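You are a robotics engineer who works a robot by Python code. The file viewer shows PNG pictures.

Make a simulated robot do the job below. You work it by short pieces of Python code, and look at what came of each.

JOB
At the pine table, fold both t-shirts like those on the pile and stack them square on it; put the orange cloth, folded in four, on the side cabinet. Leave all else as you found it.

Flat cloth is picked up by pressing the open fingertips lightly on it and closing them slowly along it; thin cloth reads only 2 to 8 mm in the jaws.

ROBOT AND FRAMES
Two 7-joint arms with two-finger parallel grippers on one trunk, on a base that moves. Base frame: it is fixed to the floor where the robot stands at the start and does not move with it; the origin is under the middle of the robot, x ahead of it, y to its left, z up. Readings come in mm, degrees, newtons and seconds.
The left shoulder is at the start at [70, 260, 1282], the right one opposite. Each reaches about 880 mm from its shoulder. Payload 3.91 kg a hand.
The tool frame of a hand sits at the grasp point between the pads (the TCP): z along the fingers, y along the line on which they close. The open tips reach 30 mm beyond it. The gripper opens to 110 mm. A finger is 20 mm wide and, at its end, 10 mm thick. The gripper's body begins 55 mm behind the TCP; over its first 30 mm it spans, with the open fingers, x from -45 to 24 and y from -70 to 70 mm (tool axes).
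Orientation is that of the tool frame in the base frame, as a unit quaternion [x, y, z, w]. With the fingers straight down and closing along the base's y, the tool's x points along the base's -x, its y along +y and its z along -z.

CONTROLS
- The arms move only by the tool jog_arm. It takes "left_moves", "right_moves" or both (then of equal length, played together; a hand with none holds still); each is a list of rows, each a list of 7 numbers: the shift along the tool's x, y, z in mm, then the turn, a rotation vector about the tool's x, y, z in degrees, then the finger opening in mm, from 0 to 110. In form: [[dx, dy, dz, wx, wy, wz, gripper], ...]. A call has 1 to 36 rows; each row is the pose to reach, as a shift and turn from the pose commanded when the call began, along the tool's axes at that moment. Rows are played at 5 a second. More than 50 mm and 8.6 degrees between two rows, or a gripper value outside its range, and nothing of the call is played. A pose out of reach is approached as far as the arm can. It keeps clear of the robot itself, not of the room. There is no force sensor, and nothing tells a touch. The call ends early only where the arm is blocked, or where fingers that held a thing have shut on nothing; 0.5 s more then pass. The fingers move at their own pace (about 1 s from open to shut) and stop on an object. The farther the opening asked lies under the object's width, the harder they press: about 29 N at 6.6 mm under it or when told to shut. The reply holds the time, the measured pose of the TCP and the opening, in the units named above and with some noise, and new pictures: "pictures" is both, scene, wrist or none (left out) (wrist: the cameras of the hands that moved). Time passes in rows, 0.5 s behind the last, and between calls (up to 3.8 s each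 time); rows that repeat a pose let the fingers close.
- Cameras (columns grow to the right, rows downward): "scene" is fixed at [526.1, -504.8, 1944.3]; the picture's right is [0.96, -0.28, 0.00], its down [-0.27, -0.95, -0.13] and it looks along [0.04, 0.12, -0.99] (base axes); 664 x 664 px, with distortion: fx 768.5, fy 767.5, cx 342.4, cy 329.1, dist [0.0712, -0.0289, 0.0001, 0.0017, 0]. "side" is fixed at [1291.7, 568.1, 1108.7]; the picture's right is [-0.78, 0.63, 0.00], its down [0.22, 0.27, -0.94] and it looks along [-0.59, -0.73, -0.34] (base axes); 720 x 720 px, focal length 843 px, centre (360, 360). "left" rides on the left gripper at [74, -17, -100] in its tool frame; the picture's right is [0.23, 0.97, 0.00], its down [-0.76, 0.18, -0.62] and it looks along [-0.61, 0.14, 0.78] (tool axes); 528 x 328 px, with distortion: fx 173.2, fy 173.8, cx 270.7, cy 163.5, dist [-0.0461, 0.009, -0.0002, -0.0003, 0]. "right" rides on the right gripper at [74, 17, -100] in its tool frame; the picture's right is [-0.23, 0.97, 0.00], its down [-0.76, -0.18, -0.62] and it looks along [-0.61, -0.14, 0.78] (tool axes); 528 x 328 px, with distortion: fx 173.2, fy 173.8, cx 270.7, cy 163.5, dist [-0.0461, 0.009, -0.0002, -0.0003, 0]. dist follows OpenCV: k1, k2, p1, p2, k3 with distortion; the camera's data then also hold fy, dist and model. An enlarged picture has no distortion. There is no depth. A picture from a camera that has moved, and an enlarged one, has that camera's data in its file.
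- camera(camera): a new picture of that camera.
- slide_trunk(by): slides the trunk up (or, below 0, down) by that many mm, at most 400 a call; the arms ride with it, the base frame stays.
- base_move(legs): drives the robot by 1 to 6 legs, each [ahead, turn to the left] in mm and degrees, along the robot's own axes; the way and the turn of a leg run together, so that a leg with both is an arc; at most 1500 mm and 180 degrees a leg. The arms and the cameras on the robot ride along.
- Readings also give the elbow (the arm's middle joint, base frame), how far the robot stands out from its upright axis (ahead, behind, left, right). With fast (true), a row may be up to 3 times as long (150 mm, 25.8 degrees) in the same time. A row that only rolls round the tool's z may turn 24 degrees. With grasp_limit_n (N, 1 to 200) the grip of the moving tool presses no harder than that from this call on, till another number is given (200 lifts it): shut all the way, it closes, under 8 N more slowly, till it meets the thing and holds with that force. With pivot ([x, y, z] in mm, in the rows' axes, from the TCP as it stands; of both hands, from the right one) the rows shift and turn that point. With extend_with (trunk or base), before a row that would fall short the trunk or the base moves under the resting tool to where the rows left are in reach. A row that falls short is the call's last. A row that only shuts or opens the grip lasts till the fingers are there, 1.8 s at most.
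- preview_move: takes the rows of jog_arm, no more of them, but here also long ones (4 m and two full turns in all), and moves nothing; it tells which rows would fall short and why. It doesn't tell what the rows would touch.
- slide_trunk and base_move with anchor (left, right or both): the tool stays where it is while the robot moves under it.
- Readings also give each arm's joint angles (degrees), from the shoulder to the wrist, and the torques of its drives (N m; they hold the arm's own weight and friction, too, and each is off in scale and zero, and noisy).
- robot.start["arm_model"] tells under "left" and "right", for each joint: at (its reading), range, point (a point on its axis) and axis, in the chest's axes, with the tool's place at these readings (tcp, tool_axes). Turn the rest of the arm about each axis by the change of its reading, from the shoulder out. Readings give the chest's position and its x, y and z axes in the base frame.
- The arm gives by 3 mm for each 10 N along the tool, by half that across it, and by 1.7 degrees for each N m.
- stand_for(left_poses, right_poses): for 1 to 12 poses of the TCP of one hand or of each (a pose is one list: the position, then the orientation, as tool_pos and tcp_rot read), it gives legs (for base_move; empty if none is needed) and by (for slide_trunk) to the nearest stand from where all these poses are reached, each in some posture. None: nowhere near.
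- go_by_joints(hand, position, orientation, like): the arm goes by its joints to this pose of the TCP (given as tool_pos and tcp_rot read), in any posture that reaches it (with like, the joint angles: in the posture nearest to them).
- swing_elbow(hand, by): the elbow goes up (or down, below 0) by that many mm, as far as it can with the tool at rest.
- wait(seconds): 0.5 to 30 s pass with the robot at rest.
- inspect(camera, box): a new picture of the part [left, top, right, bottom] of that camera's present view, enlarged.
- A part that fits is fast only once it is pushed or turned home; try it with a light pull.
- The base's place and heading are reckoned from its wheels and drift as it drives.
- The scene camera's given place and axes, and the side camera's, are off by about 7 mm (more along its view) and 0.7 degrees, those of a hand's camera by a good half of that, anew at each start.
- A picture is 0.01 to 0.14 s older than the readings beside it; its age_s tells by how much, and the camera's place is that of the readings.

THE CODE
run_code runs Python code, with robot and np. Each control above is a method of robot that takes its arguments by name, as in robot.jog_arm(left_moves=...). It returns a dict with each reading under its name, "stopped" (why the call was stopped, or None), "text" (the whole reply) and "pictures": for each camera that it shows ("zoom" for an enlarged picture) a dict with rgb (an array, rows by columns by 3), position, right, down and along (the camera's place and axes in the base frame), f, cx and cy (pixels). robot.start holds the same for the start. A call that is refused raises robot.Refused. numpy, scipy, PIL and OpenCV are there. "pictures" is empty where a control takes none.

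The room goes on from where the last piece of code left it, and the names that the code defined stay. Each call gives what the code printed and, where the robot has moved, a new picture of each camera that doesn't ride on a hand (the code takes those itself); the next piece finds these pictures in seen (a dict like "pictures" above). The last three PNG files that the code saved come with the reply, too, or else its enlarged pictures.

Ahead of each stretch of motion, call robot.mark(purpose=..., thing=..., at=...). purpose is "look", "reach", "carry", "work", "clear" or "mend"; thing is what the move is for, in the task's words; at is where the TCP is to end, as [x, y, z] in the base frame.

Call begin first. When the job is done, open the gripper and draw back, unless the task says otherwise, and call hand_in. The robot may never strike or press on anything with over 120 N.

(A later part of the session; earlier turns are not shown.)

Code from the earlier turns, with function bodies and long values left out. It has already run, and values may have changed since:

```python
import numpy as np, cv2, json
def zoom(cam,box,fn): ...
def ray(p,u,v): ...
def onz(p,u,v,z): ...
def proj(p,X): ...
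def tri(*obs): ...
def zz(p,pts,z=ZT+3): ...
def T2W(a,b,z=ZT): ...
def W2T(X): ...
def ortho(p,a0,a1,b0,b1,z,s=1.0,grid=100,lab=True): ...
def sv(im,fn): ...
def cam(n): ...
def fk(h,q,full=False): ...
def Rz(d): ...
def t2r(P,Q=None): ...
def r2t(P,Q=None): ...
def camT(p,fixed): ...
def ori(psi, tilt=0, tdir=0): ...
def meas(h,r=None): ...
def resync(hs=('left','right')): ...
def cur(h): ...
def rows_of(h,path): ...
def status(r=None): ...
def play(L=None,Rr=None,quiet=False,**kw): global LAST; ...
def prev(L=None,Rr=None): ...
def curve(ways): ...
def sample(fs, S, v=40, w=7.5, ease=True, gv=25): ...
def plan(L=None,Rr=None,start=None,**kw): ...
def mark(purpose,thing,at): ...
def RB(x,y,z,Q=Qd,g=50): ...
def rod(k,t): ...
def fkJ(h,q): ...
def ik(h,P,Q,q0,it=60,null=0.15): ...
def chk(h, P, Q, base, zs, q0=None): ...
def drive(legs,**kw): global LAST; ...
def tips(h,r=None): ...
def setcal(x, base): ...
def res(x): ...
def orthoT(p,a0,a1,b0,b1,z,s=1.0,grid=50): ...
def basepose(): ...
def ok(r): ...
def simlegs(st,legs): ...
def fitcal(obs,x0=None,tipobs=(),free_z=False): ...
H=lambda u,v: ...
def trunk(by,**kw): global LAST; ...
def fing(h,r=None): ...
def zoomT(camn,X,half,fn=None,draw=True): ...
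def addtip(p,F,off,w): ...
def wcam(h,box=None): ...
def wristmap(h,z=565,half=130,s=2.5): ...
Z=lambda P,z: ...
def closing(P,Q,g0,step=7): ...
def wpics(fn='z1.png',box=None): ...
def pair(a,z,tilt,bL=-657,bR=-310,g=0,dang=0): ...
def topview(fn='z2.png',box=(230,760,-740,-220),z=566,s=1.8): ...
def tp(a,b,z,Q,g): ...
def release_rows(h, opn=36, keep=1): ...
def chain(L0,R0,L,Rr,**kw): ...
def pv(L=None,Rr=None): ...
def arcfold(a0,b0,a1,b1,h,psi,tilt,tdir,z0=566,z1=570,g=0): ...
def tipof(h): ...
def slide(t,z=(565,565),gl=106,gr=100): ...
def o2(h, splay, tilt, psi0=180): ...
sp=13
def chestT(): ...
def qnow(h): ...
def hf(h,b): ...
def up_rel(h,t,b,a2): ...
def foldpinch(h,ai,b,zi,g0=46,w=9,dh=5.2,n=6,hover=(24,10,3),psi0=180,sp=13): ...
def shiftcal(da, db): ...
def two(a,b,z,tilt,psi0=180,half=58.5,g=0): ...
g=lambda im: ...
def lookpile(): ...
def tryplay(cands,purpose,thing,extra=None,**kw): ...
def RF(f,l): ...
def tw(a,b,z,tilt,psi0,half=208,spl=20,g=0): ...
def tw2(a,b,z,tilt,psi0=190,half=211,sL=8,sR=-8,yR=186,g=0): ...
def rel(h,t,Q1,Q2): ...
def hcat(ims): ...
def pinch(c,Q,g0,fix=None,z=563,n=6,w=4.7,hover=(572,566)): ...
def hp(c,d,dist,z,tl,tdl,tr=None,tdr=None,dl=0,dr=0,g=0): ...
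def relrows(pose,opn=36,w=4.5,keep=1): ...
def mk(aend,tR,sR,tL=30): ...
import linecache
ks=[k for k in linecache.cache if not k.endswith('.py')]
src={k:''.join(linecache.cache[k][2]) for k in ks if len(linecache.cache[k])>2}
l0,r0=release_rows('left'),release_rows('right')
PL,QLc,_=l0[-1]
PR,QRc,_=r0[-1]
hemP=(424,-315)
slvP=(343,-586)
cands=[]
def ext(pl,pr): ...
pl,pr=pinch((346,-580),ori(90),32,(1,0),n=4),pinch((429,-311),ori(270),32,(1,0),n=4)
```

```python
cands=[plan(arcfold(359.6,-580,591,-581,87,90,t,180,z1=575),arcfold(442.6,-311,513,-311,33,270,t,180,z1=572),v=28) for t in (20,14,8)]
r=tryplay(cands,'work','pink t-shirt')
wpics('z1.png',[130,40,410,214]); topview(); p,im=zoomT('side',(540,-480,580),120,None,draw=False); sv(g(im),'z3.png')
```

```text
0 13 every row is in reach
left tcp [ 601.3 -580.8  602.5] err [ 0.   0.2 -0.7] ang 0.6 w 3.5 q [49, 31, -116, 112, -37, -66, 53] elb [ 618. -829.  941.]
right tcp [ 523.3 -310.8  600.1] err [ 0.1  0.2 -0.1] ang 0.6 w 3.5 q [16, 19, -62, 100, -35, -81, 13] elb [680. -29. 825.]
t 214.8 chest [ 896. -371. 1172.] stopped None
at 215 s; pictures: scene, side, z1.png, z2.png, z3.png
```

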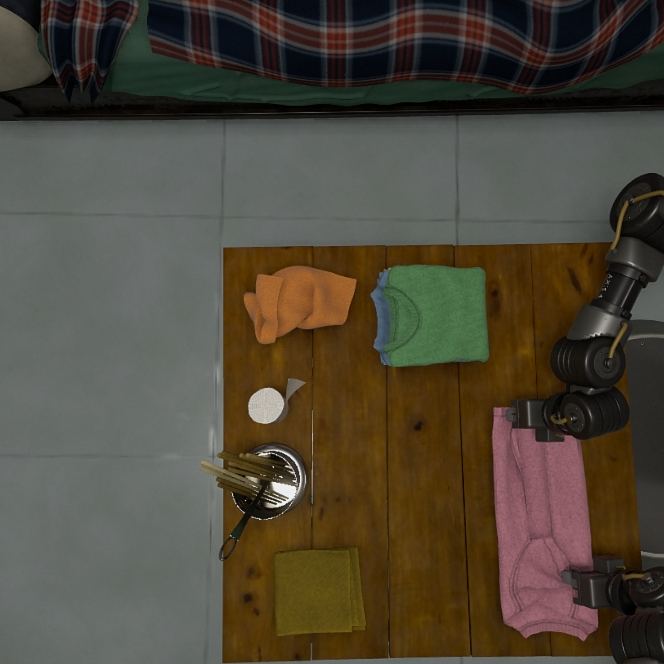

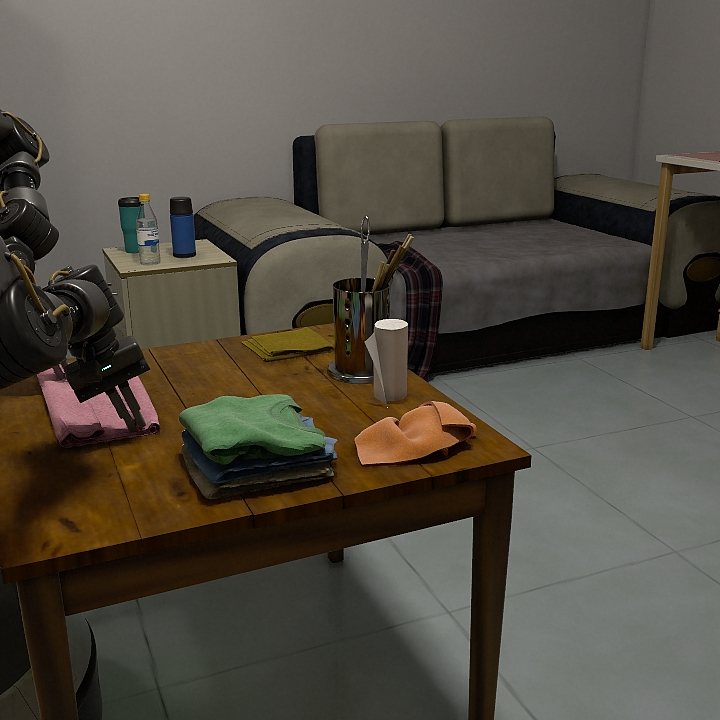

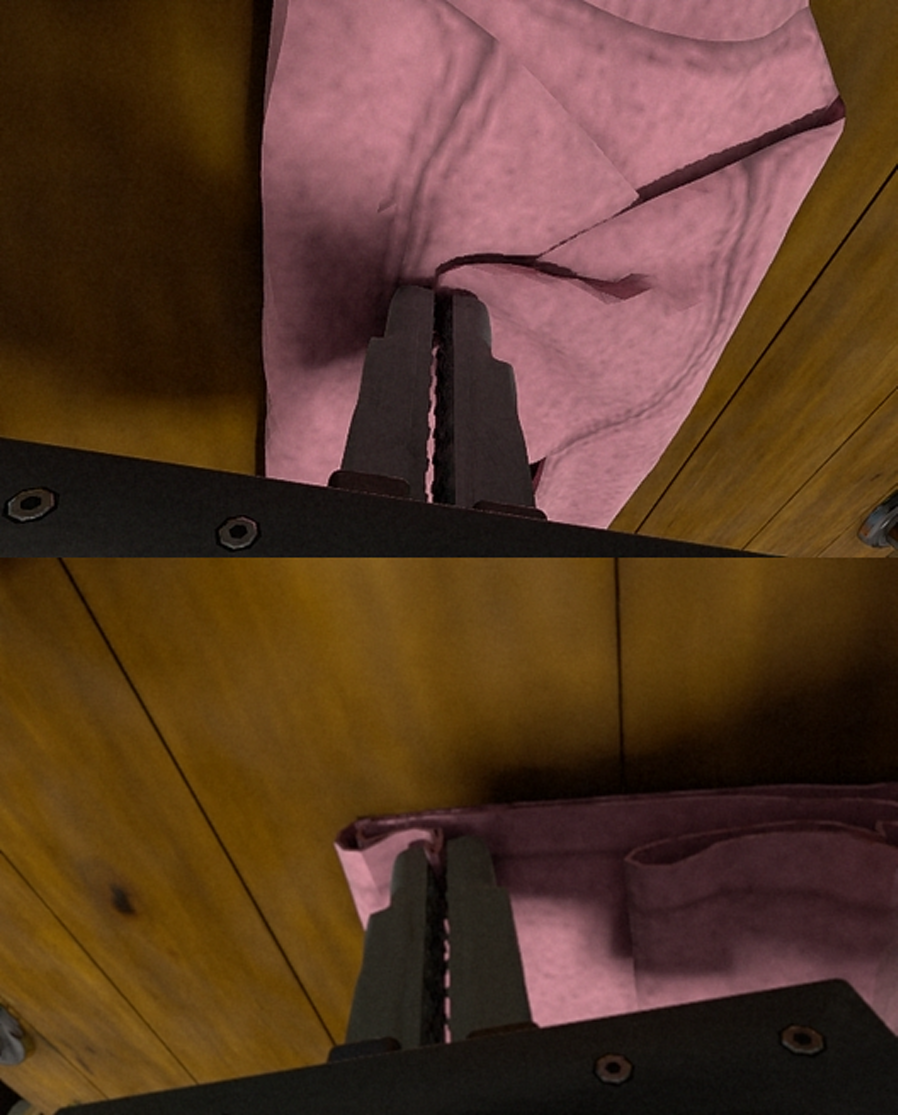

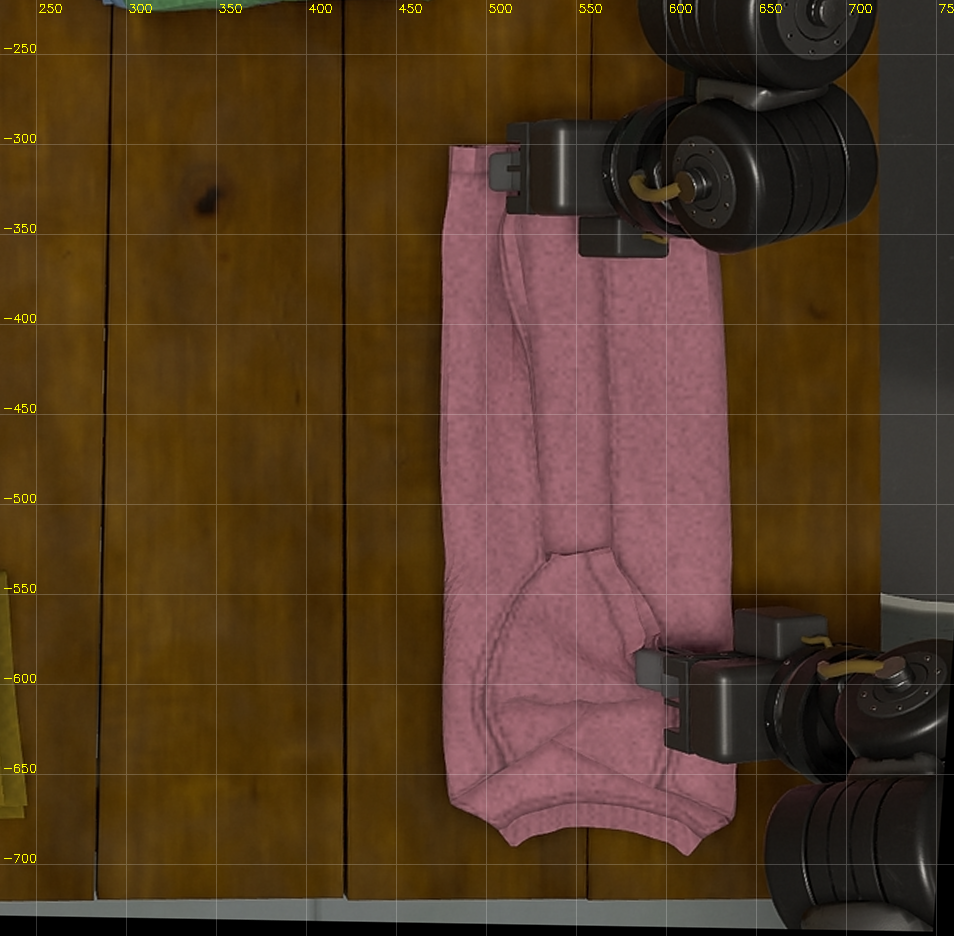

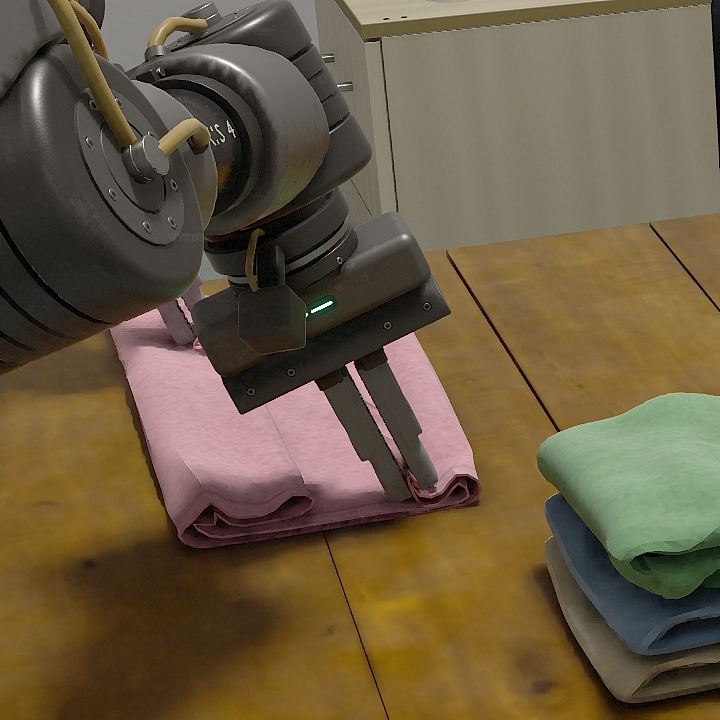

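```python
tl,tr_=tipof('left'),tipof('right')
WL=[tp(tl[0]+9,tl[1],581,ori(90,16,180),28),tp(tl[0]+10,tl[1]-3,615,ori(90,10,180),40),tp(575,-605,622,ori(90,3,180),75),tp(558,-620,594,ori(90),100)]
WR=[tp(tr_[0]+9,tr_[1],578,ori(270,16,180),28),tp(tr_[0]+12,tr_[1],612,ori(270,10,180),40),tp(545,-322,620,ori(270,3,180),75),tp(556,-333,594,ori(270),100)]
pl,pr=plan(WL,WR,v=lambda s:16 if s<2 else 30,gv=20)
C0=np.array([557,-487.]); C1=np.array([492,-400.])
oL=np.array([1.,-133]); oR=np.array([-1.,154])
def slide(t,z=(565,565),gl=100,gr=100,TH=91):
    th=TH*t; c=np.array([C0[0]+(C1[0]-C0[0])*min(1,t*1.25),C0[1]+(C1[1]-C0[1])*t**1.5])
    M=Rz(th)[:2,:2]
    return tp(*(c+M@oL),z[0],ori(90+th),gl),tp(*(c+M@oR),z[1],ori(270+th),gr),c,M
for t in np.linspace(0,1,7):
    _,_,c,M=slide(t); print(round(t,2),[(c+M@np.array(v)).round().tolist() for v in ((-80,187),(76,187),(-80,-180),(82,-185),(55,-208))])
a,b=sample([lambda s:slide(s)[0],lambda s:slide(s)[1]],1,v=24,w=6)
print(len(pl),pv(pl,pr)); print(pv(pl+[slide(0)[0]]+a,pr+[slide(0)[1]]+b))
```

```text
0.0 [[477.0, -300.0], [633.0, -300.0], [477.0, -667.0], [639.0, -672.0], [612.0, -695.0]]
0.17 [[417.0, -322.0], [568.0, -281.0], [513.0, -676.0], [671.0, -638.0], [651.0, -667.0]]
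0.33 [[366.0, -349.0], [501.0, -270.0], [552.0, -666.0], [694.0, -589.0], [682.0, -622.0]]
0.5 [[327.0, -382.0], [436.0, -271.0], [589.0, -639.0], [706.0, -527.0], [703.0, -563.0]]
0.67 [[301.0, -418.0], [377.0, -282.0], [621.0, -598.0], [704.0, -459.0], [711.0, -494.0]]
0.83 [[291.0, -453.0], [329.0, -301.0], [647.0, -542.0], [691.0, -387.0], [707.0, -418.0]]
1.0 [[306.0, -483.0], [304.0, -327.0], [673.0, -477.0], [676.0, -315.0], [699.0, -341.0]]
8 every row is in reach
every row is in reach
at 215 s; pictures: scene, side
```

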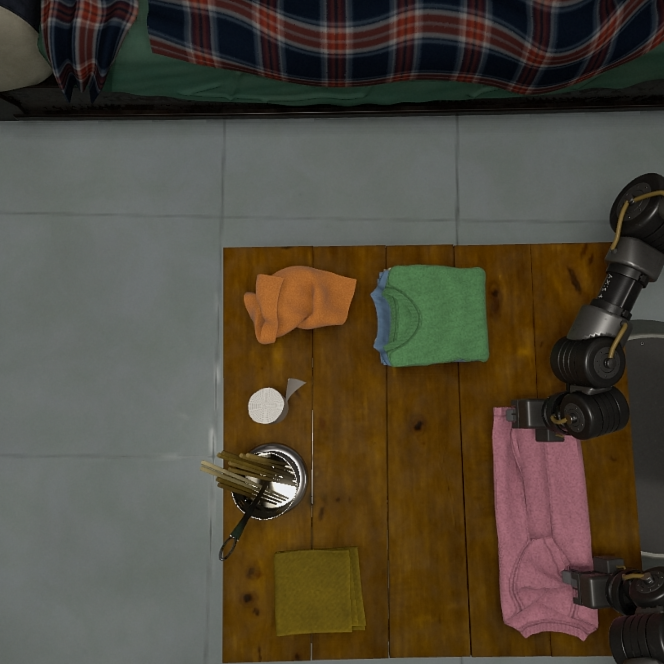

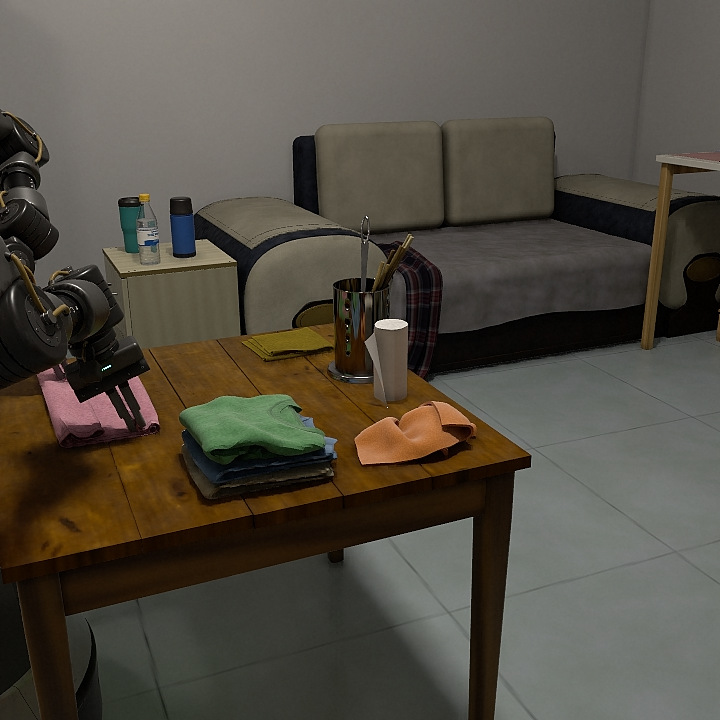

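```python
r=tryplay([(pl,pr)],'reach','pink t-shirt')
wpics('z1.png',[130,20,410,194]); topview(); p,im=zoomT('side',(540,-480,580),120,None,draw=False); sv(g(im),'z3.png')
```

```text
0 8 every row is in reach
left tcp [ 558.4 -620.1  623.5] err [ 0.4 -0.1 -0.5] ang 0.4 w 99.8 q [54, 33, -100, 103, -66, -35, 60] elb [ 598. -840.  973.]
right tcp [ 555.4 -332.8  624.1] err [-0.6  0.2  0.1] ang 0.6 w 99.8 q [-4, -4, -24, 101, -26, -100, -35] elb [ 802. -156.  794.]
t 217.3 chest [ 896. -371. 1172.] stopped None
at 217 s; pictures: scene, side, z1.png, z2.png, z3.png
```

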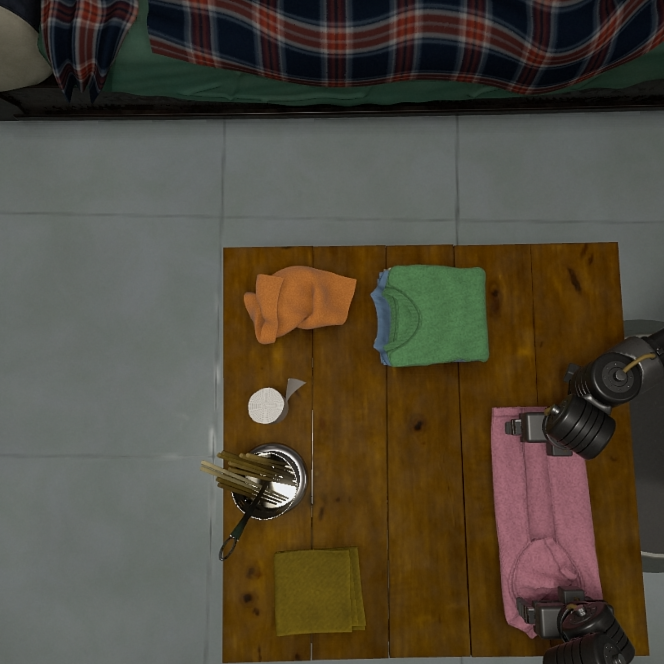

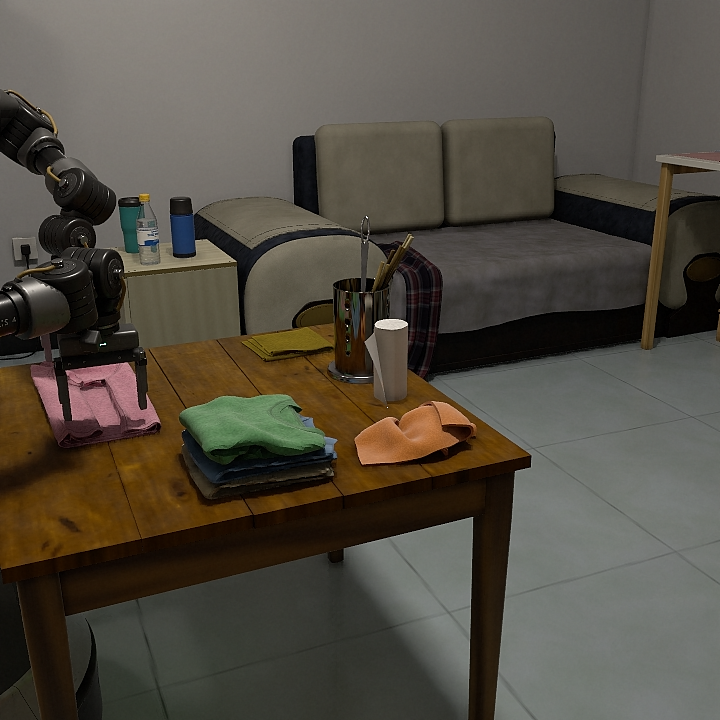

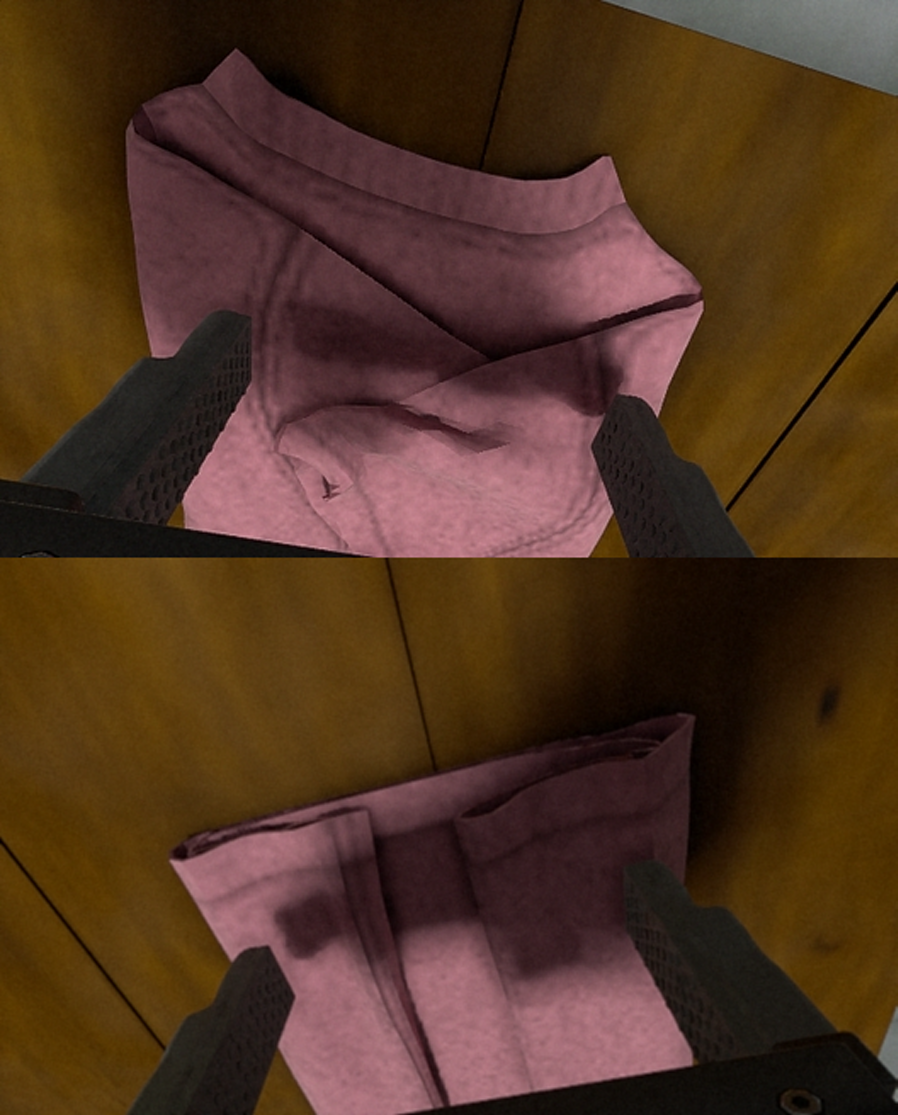

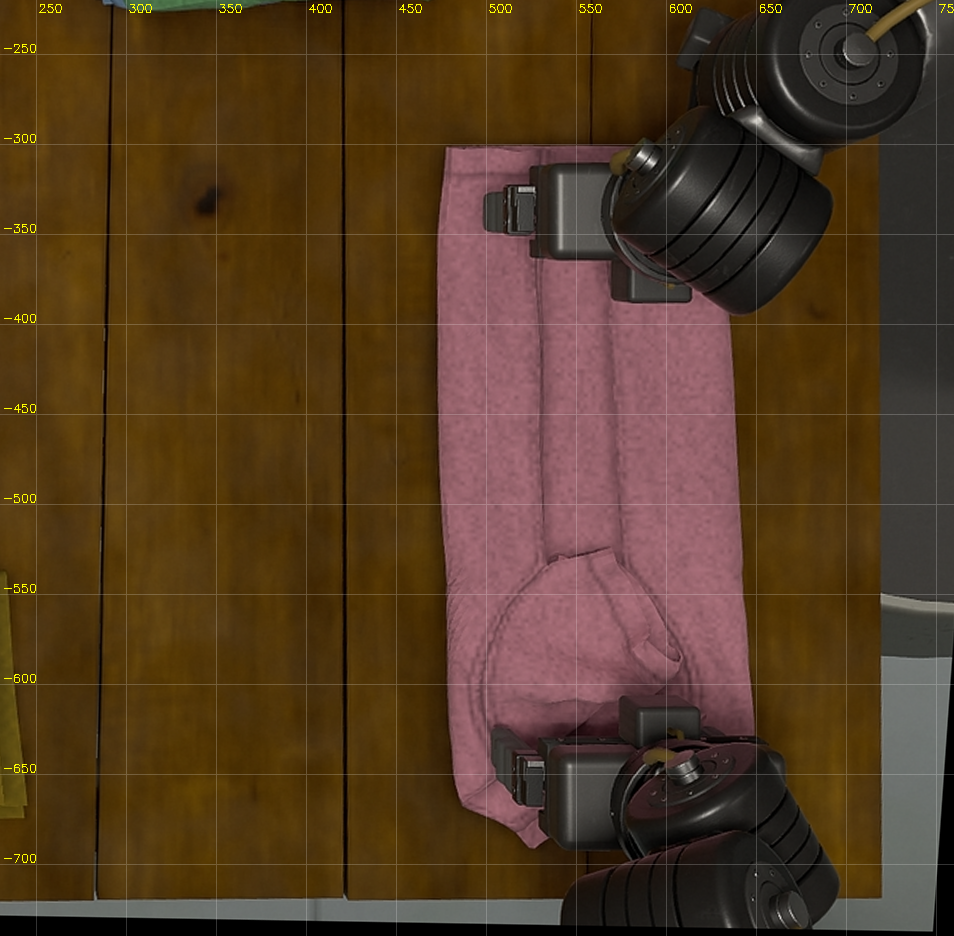

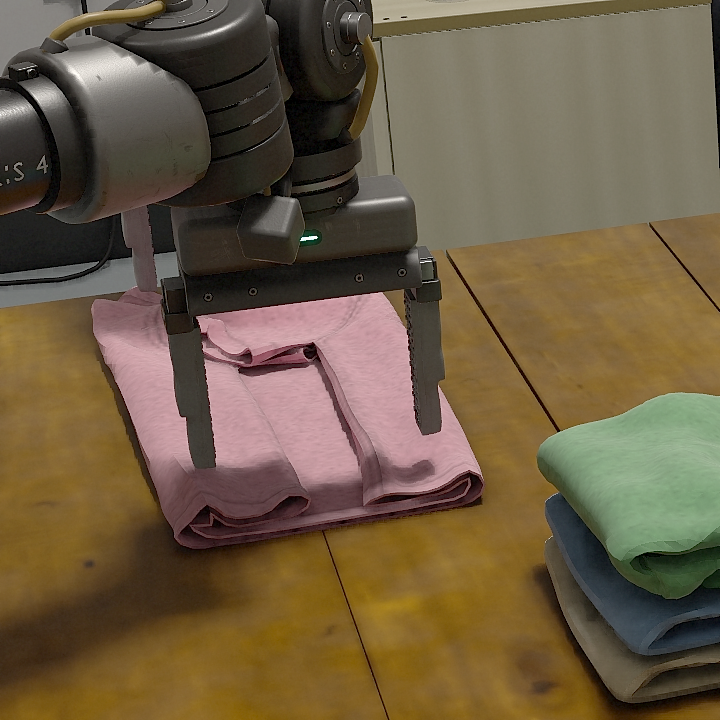

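```python
C0=np.array([560,-487.]); C1=np.array([488,-400.])
oL=np.array([0.,-133]); oR=np.array([0.,154])
def slide(t,z=(565,565),gl=100,gr=100,T0=2.0,T1=91):
    th=T0+(T1-T0)*t; c=np.array([C0[0]+(C1[0]-C0[0])*min(1,t*1.35),C0[1]+(C1[1]-C0[1])*t**1.5])
    M=Rz(th)[:2,:2]
    return tp(*(c+M@oL),z[0],ori(90+th),gl),tp(*(c+M@oR),z[1],ori(270+th),gr),c,M
l0=[slide(0,(z,z))[0] for z in (581,571,565.2,565)]; r0=[slide(0,(z,z))[1] for z in (581,571,565.2,565)]
a,b=sample([lambda s:slide(s)[0],lambda s:slide(s)[1]],1,v=24,w=6)
r=tryplay([(l0+a,r0+b)],'work','pink t-shirt')
wpics('z1.png',[130,20,410,194]); topview(); p,im=zoomT('side',(490,-400,580),150,None,draw=False); sv(g(im),'z3.png')
```

```text
0 21 every row is in reach
left tcp [ 621.6 -397.4  597. ] err [0.7 0.2 2. ] ang 0.1 w 99.8 q [43, 1, -98, 88, -79, -47, 172] elb [ 592. -633.  892.]
right tcp [ 333.  -401.   597.5] err [-1.   1.7  2.5] ang 0.6 w 99.8 q [47, -12, -36, 21, -39, -61, -107] elb [ 530. -241.  940.]
t 222.0 chest [ 897. -370. 1172.] stopped None
at 222 s; pictures: scene, side, z1.png, z2.png, z3.png
```

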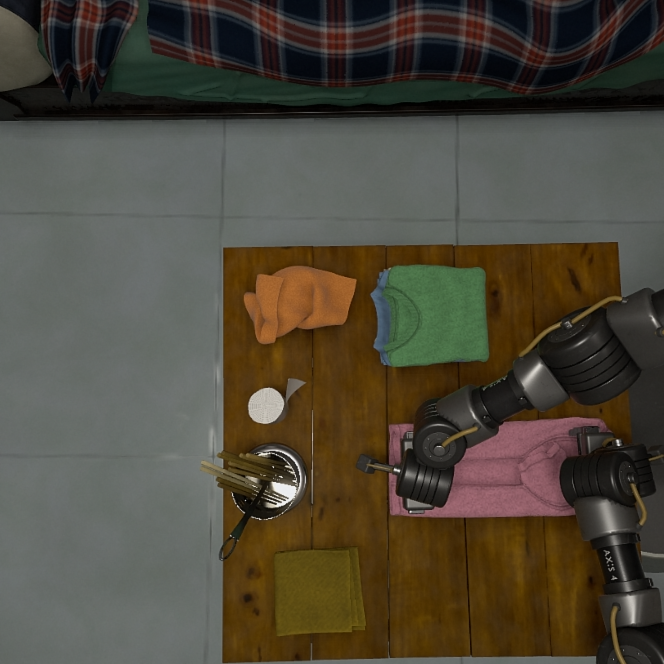

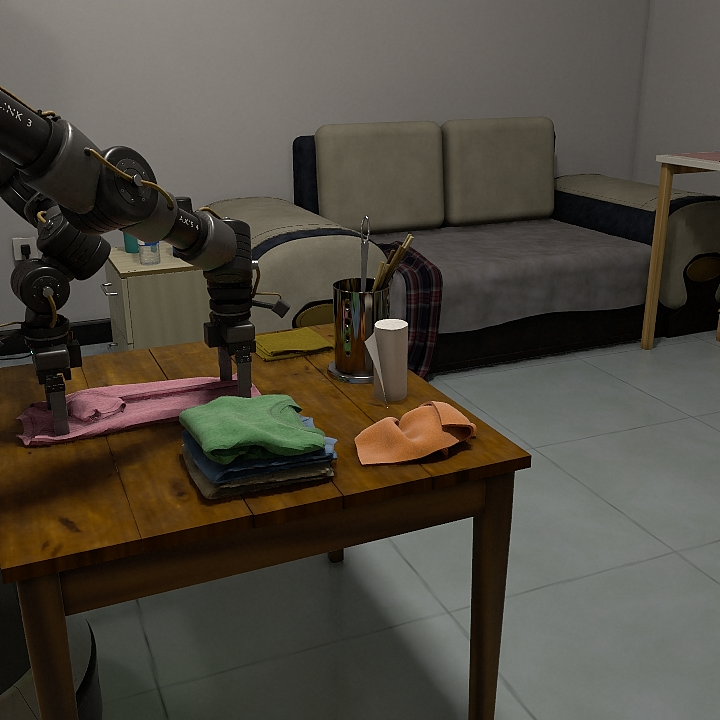

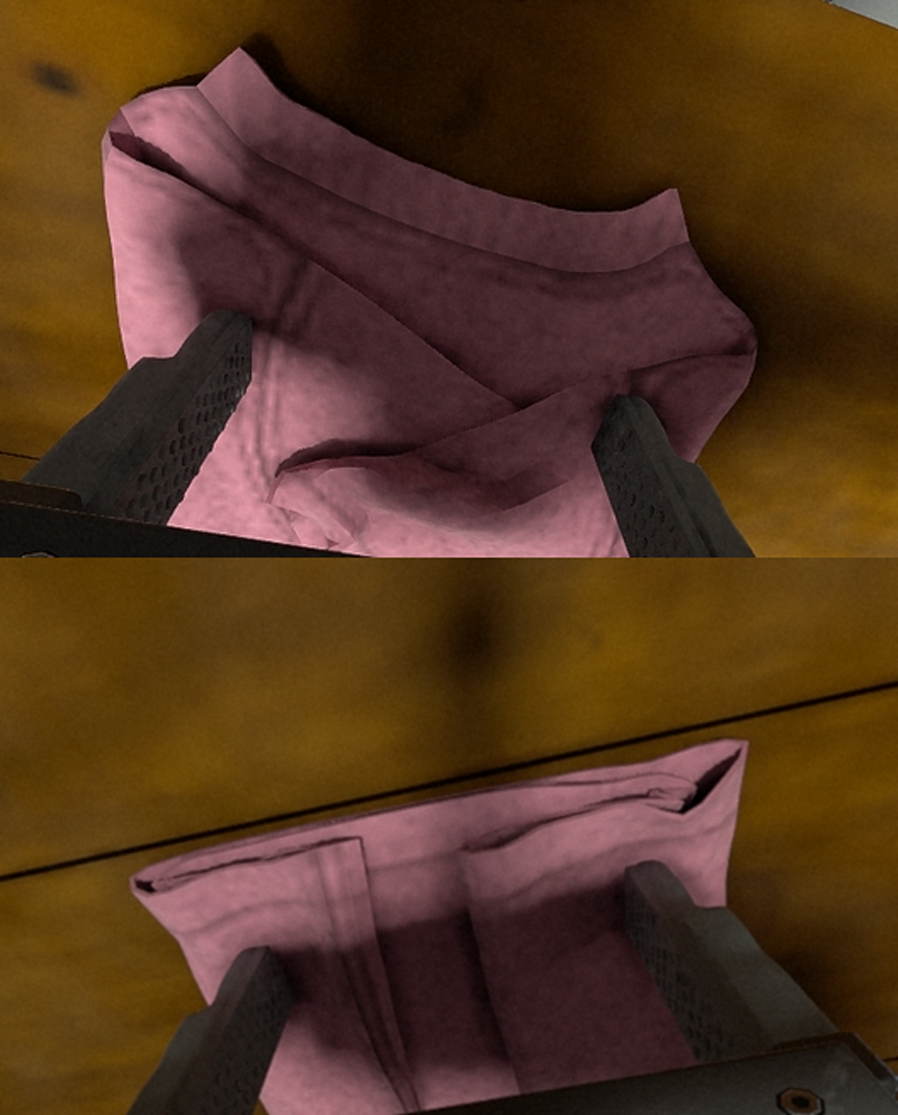

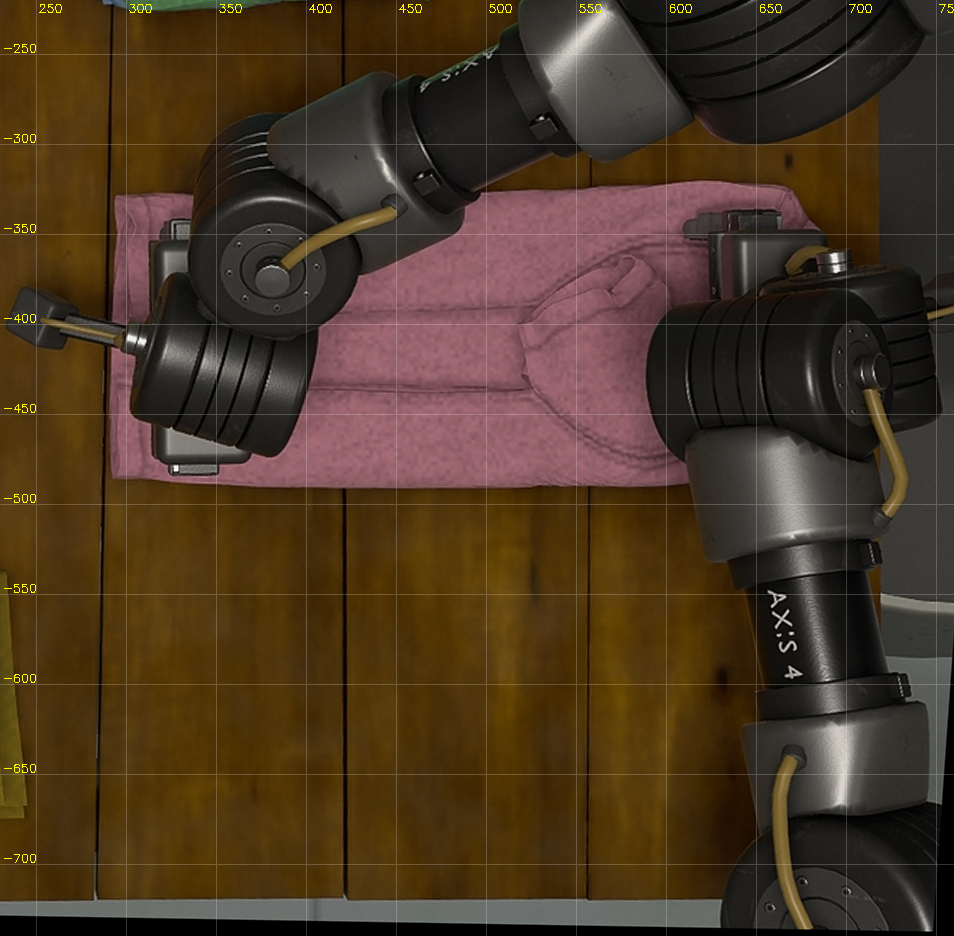

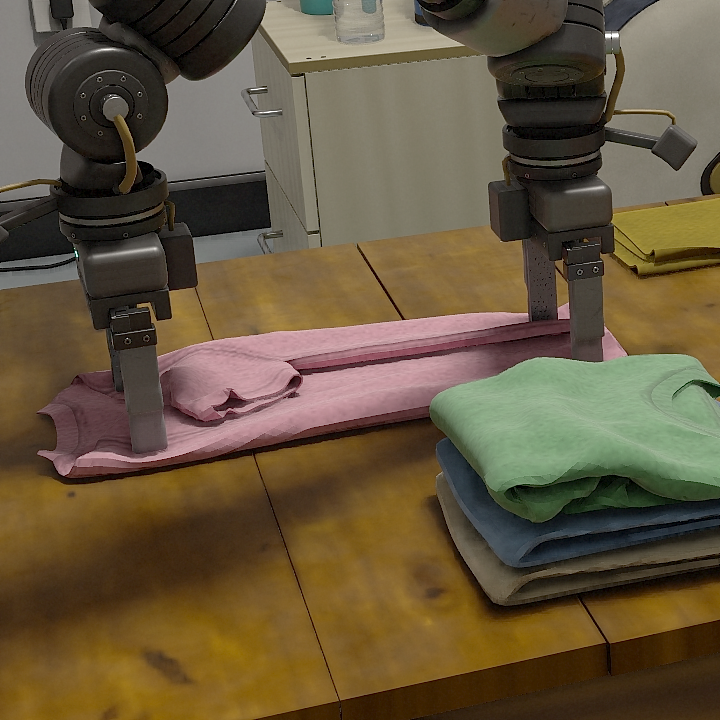

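```python
sv(np.hstack([wristmap('left',570,110,3),wristmap('right',568,110,3)]),'z1.png')
import itertools
bL,bR=-459,-343
def hf(h,b,ae=362): return [tp(615,b,612,o2(h,sp,0),0),tp(528,b,658,o2(h,sp,-3),0),tp(420,b,630,o2(h,sp,-8),0),tp(ae,b,588,o2(h,sp,-10),0)]
def ext(pl,pr): return chain(pl+[tp(637,bL,566,o2('left',sp,1.5),52)],pr+[tp(637,bR,566,o2('right',sp,1.5),52)],hf('left',bL),hf('right',bR),v=35)
found=None
for w1,w2,lean in itertools.product([(338,-393,598),(345,-381,600)],[(430,-310,640),(410,-295,645),(460,-300,660)],[10,20,0]):
    pl,pr=plan([tp(621,-400,598,ori(176,10,85),100),tp(620,-444,630,ori(132,14,95),70),tp(632,-465,620,o2('left',sp,1.5),52),tp(637,bL,592,o2('left',sp,1.5),52)],
               [tp(*w1,ori(-3),100),tp(*w2,ori(-45,lean,250),70),tp(590,-312,630,o2('right',sp+4,0),52),tp(637,bR,592,o2('right',sp,1.5),52)],v=42)
    t=pv(*ext(pl,pr)); print(w1,w2,lean,len(pl),t[:150])
    if 'every row' in t: found=1; break
```

```text
(338, -393, 598) (430, -310, 640) 10 17 right hand would fall short: row 6, 7, 8, 9, 10, 11, 12, 13, 14, 15, 16, 17, 18, 19, 20, 21, 22, 23, 24, 25, 26, 27, 28 (row 6: the arm would meet the
(338, -393, 598) (430, -310, 640) 20 18 every row is in reach
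at 222 s; pictures: scene, side, z1.png
```

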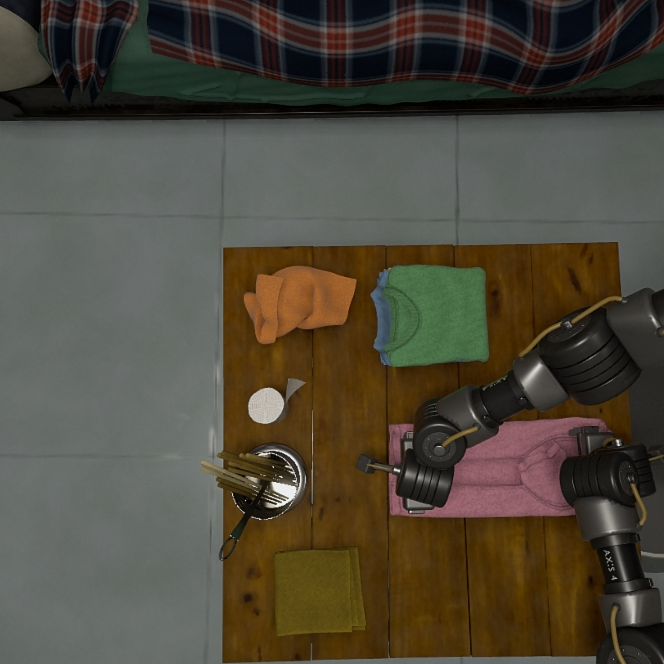

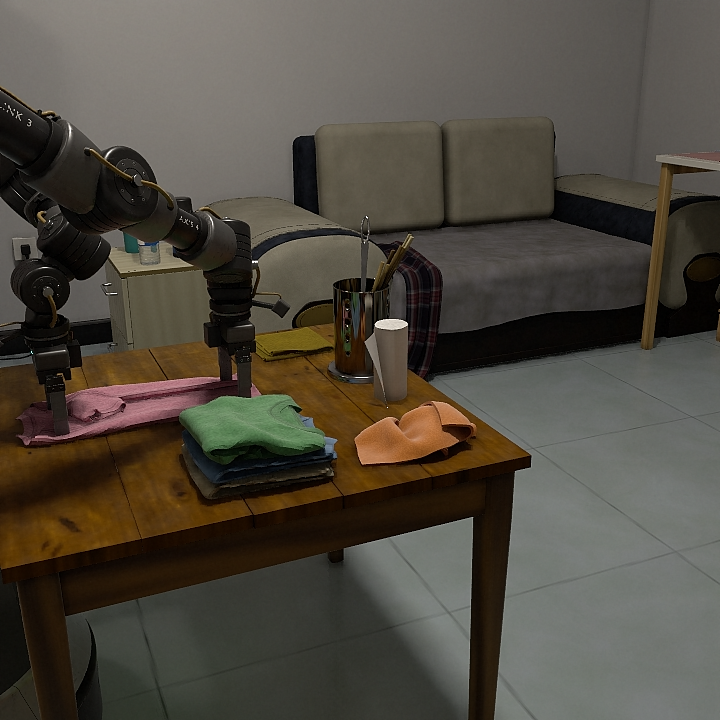

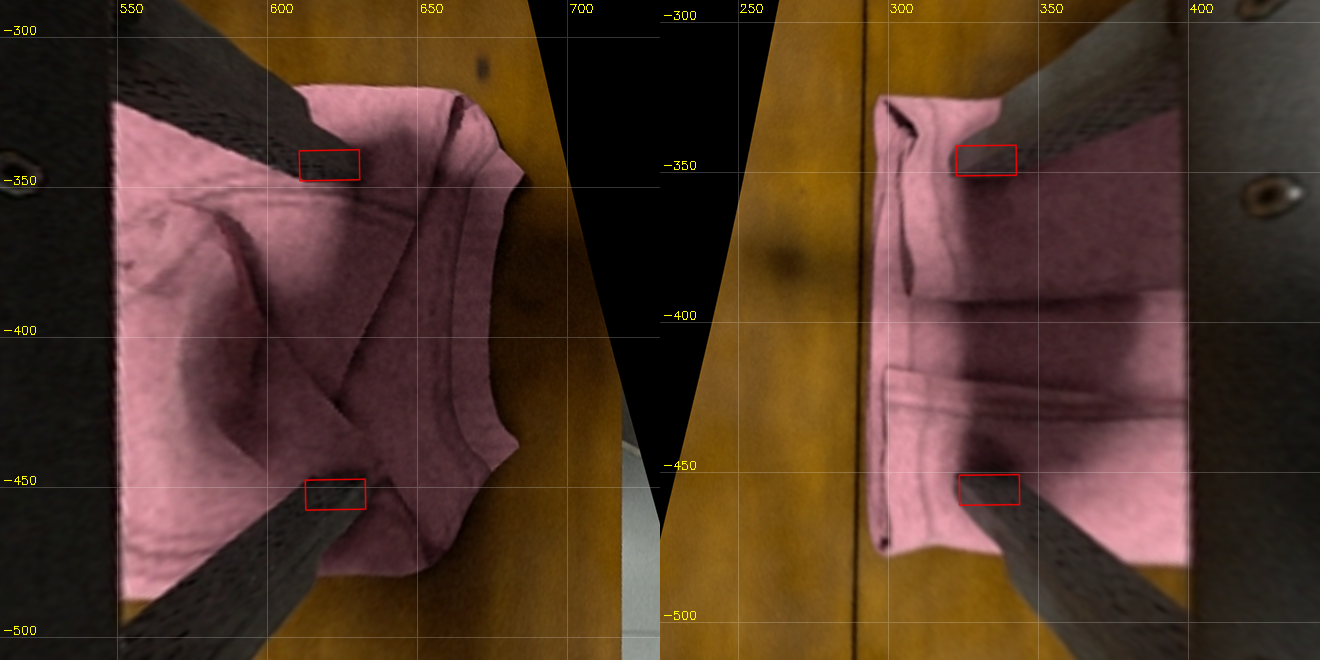

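```python
bL,bR=-457,-340
def mk(w2,lean):
    return plan([tp(621,-400,598,ori(176,10,85),100),tp(620,-444,630,ori(132,14,95),70),tp(632,-463,620,o2('left',sp,1.5),52),tp(635,bL,592,o2('left',sp,1.5),52)],
               [tp(338,-393,598,ori(-3),100),tp(*w2,ori(-45,lean,250),70),tp(590,-312,630,o2('right',sp+4,0),52),tp(635,bR,592,o2('right',sp,1.5),52)],v=42)
r=tryplay([mk((430,-310,640),20),mk((425,-305,640),22),mk((420,-300,645),20)],'reach','pink t-shirt',extra=ext)
sv(np.hstack([wristmap('left',570),wristmap('right',570)]),'z1.png')
```

```text
0 18 every row is in reach
left tcp [ 635.8 -463.1  620.4] err [-0.   0.6 -0.8] ang 0.3 w 52.6 q [49, 20, -107, 110, -54, -44, 70] elb [ 587. -759.  927.]
right tcp [ 635.3 -333.1  621.7] err [-0.5  0.2  0.5] ang 0.5 w 51.9 q [33, 21, -86, 109, -68, -55, 73] elb [594. -29. 869.]
t 227.7 chest [ 896. -370. 1172.] stopped None
at 228 s; pictures: scene, side, z1.png
```

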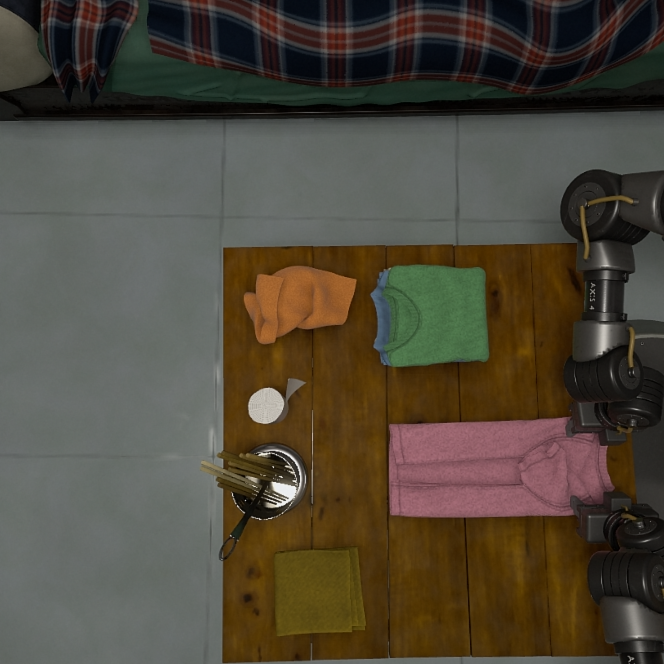

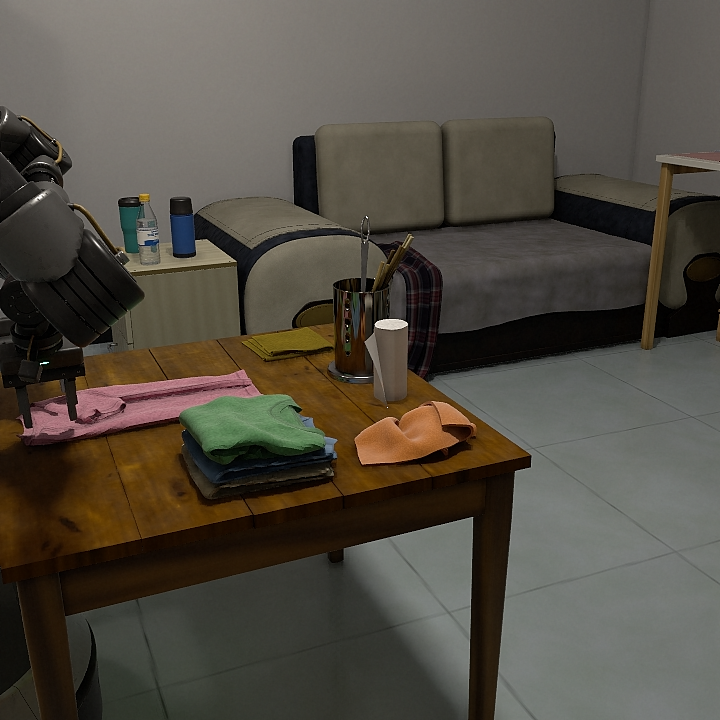

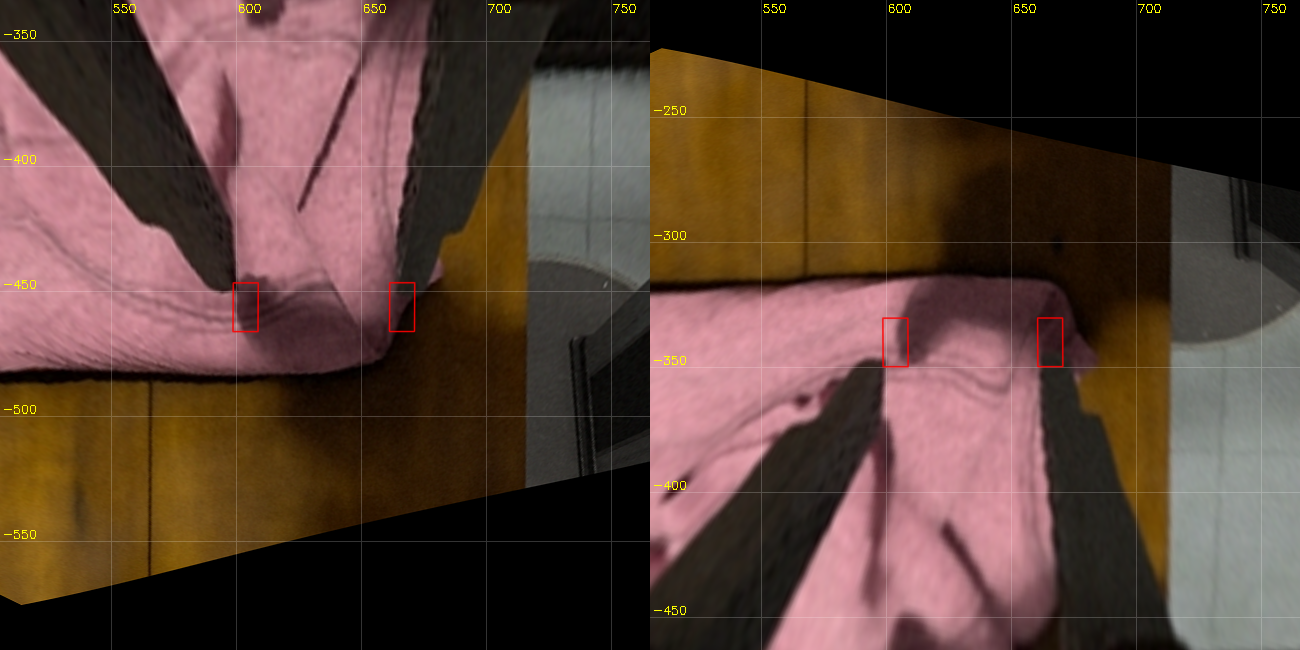

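```python
QLs,QRs=o2('left',sp,1.5),o2('right',sp,1.5)
r=tryplay([(pinch((631,bL+1),QLs,52,None,z=565.3,n=7,hover=(578,569)),pinch((634,bR),QRs,52,None,z=565.3,n=7,hover=(578,569)))],'work','pink t-shirt')
wpics('z1.png',[130,40,410,214]); p,im=zoomT('side',(600,-400,580),90,None,draw=False); sv(g(im),'z3.png')
```

```text
0 12 every row is in reach
STOPPED: stopped in row 10 (right hand): the held thing left the tool; the commanded pose is now the measured one
time_s: 232.3
left_tool_pos: [948.1, -685.7, 603.0]
left_tcp_rot: [-0.579, 0.807, 0.078, 0.084]
left_gripper_width: 11.3
left_joint angles: [47.2, 19.9, -107.4, 104.9, -49.3, -44.1, 63.9]
left_joint torques: [13.47, 0.25, 5.2, 3.46, 0.48, 0.11, -0.01]
left_elbow: [819.0, -956.0, 921.0]
right_tool_pos: [991.7, -565.9, 602.7]
right_tcp_rot: [0.807, 0.578, -0.104, 0.057]
right_gripper_width: 10.9
right_joint angles: [31.0, 22.0, -86.3, 105.4, -58.7, -54.9, 62.3]
right_joint torques: [9.74, 0.14, 5.0, 4.31, 0.08, 0.01, 0.03]
right_elbow: [1067.0, -261.0, 867.0]
left joints allow a turn about the tool's z of: [250.0, -140.0]
right joints allow a turn about the tool's z of: [270.0, -270.0]
trunk travel left (down, up): [-687.0, 253.0]
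robot x, y, heading: [1225.7, -684.8, 166.1]
stands out: [410.0, 280.0, 430.0, 430.0]
chest position: [1228.6, -685.3, 1176.7]
chest axes: [[-0.9707, 0.2402, 0.0002], [-0.2402, -0.9707, 0.0], [0.0002, -0.0001, 1.0]]
stopped in row 10 (right hand): the held thing left the tool; the commanded pose is now the measured one
left tcp [ 631.1 -461.6  598.4] err [-0.6  1.1  3.9] ang 0.4 w 11.3 q [47, 20, -107, 105, -49, -44, 64] elb [ 596. -759.  916.]
right tcp [ 633.6 -334.2  598.1] err [-1.1 -0.9  3.6] ang 0.6 w 10.9 q [31, 22, -86, 105, -59, -55, 62] elb [606. -21. 862.]
t 232.3 chest [ 896. -371. 1172.] stopped stopped in row 10 (right hand): the held thing left the tool; the commanded pose is now the measured one
at 233 s; pictures: scene, side, z1.png, z3.png
```

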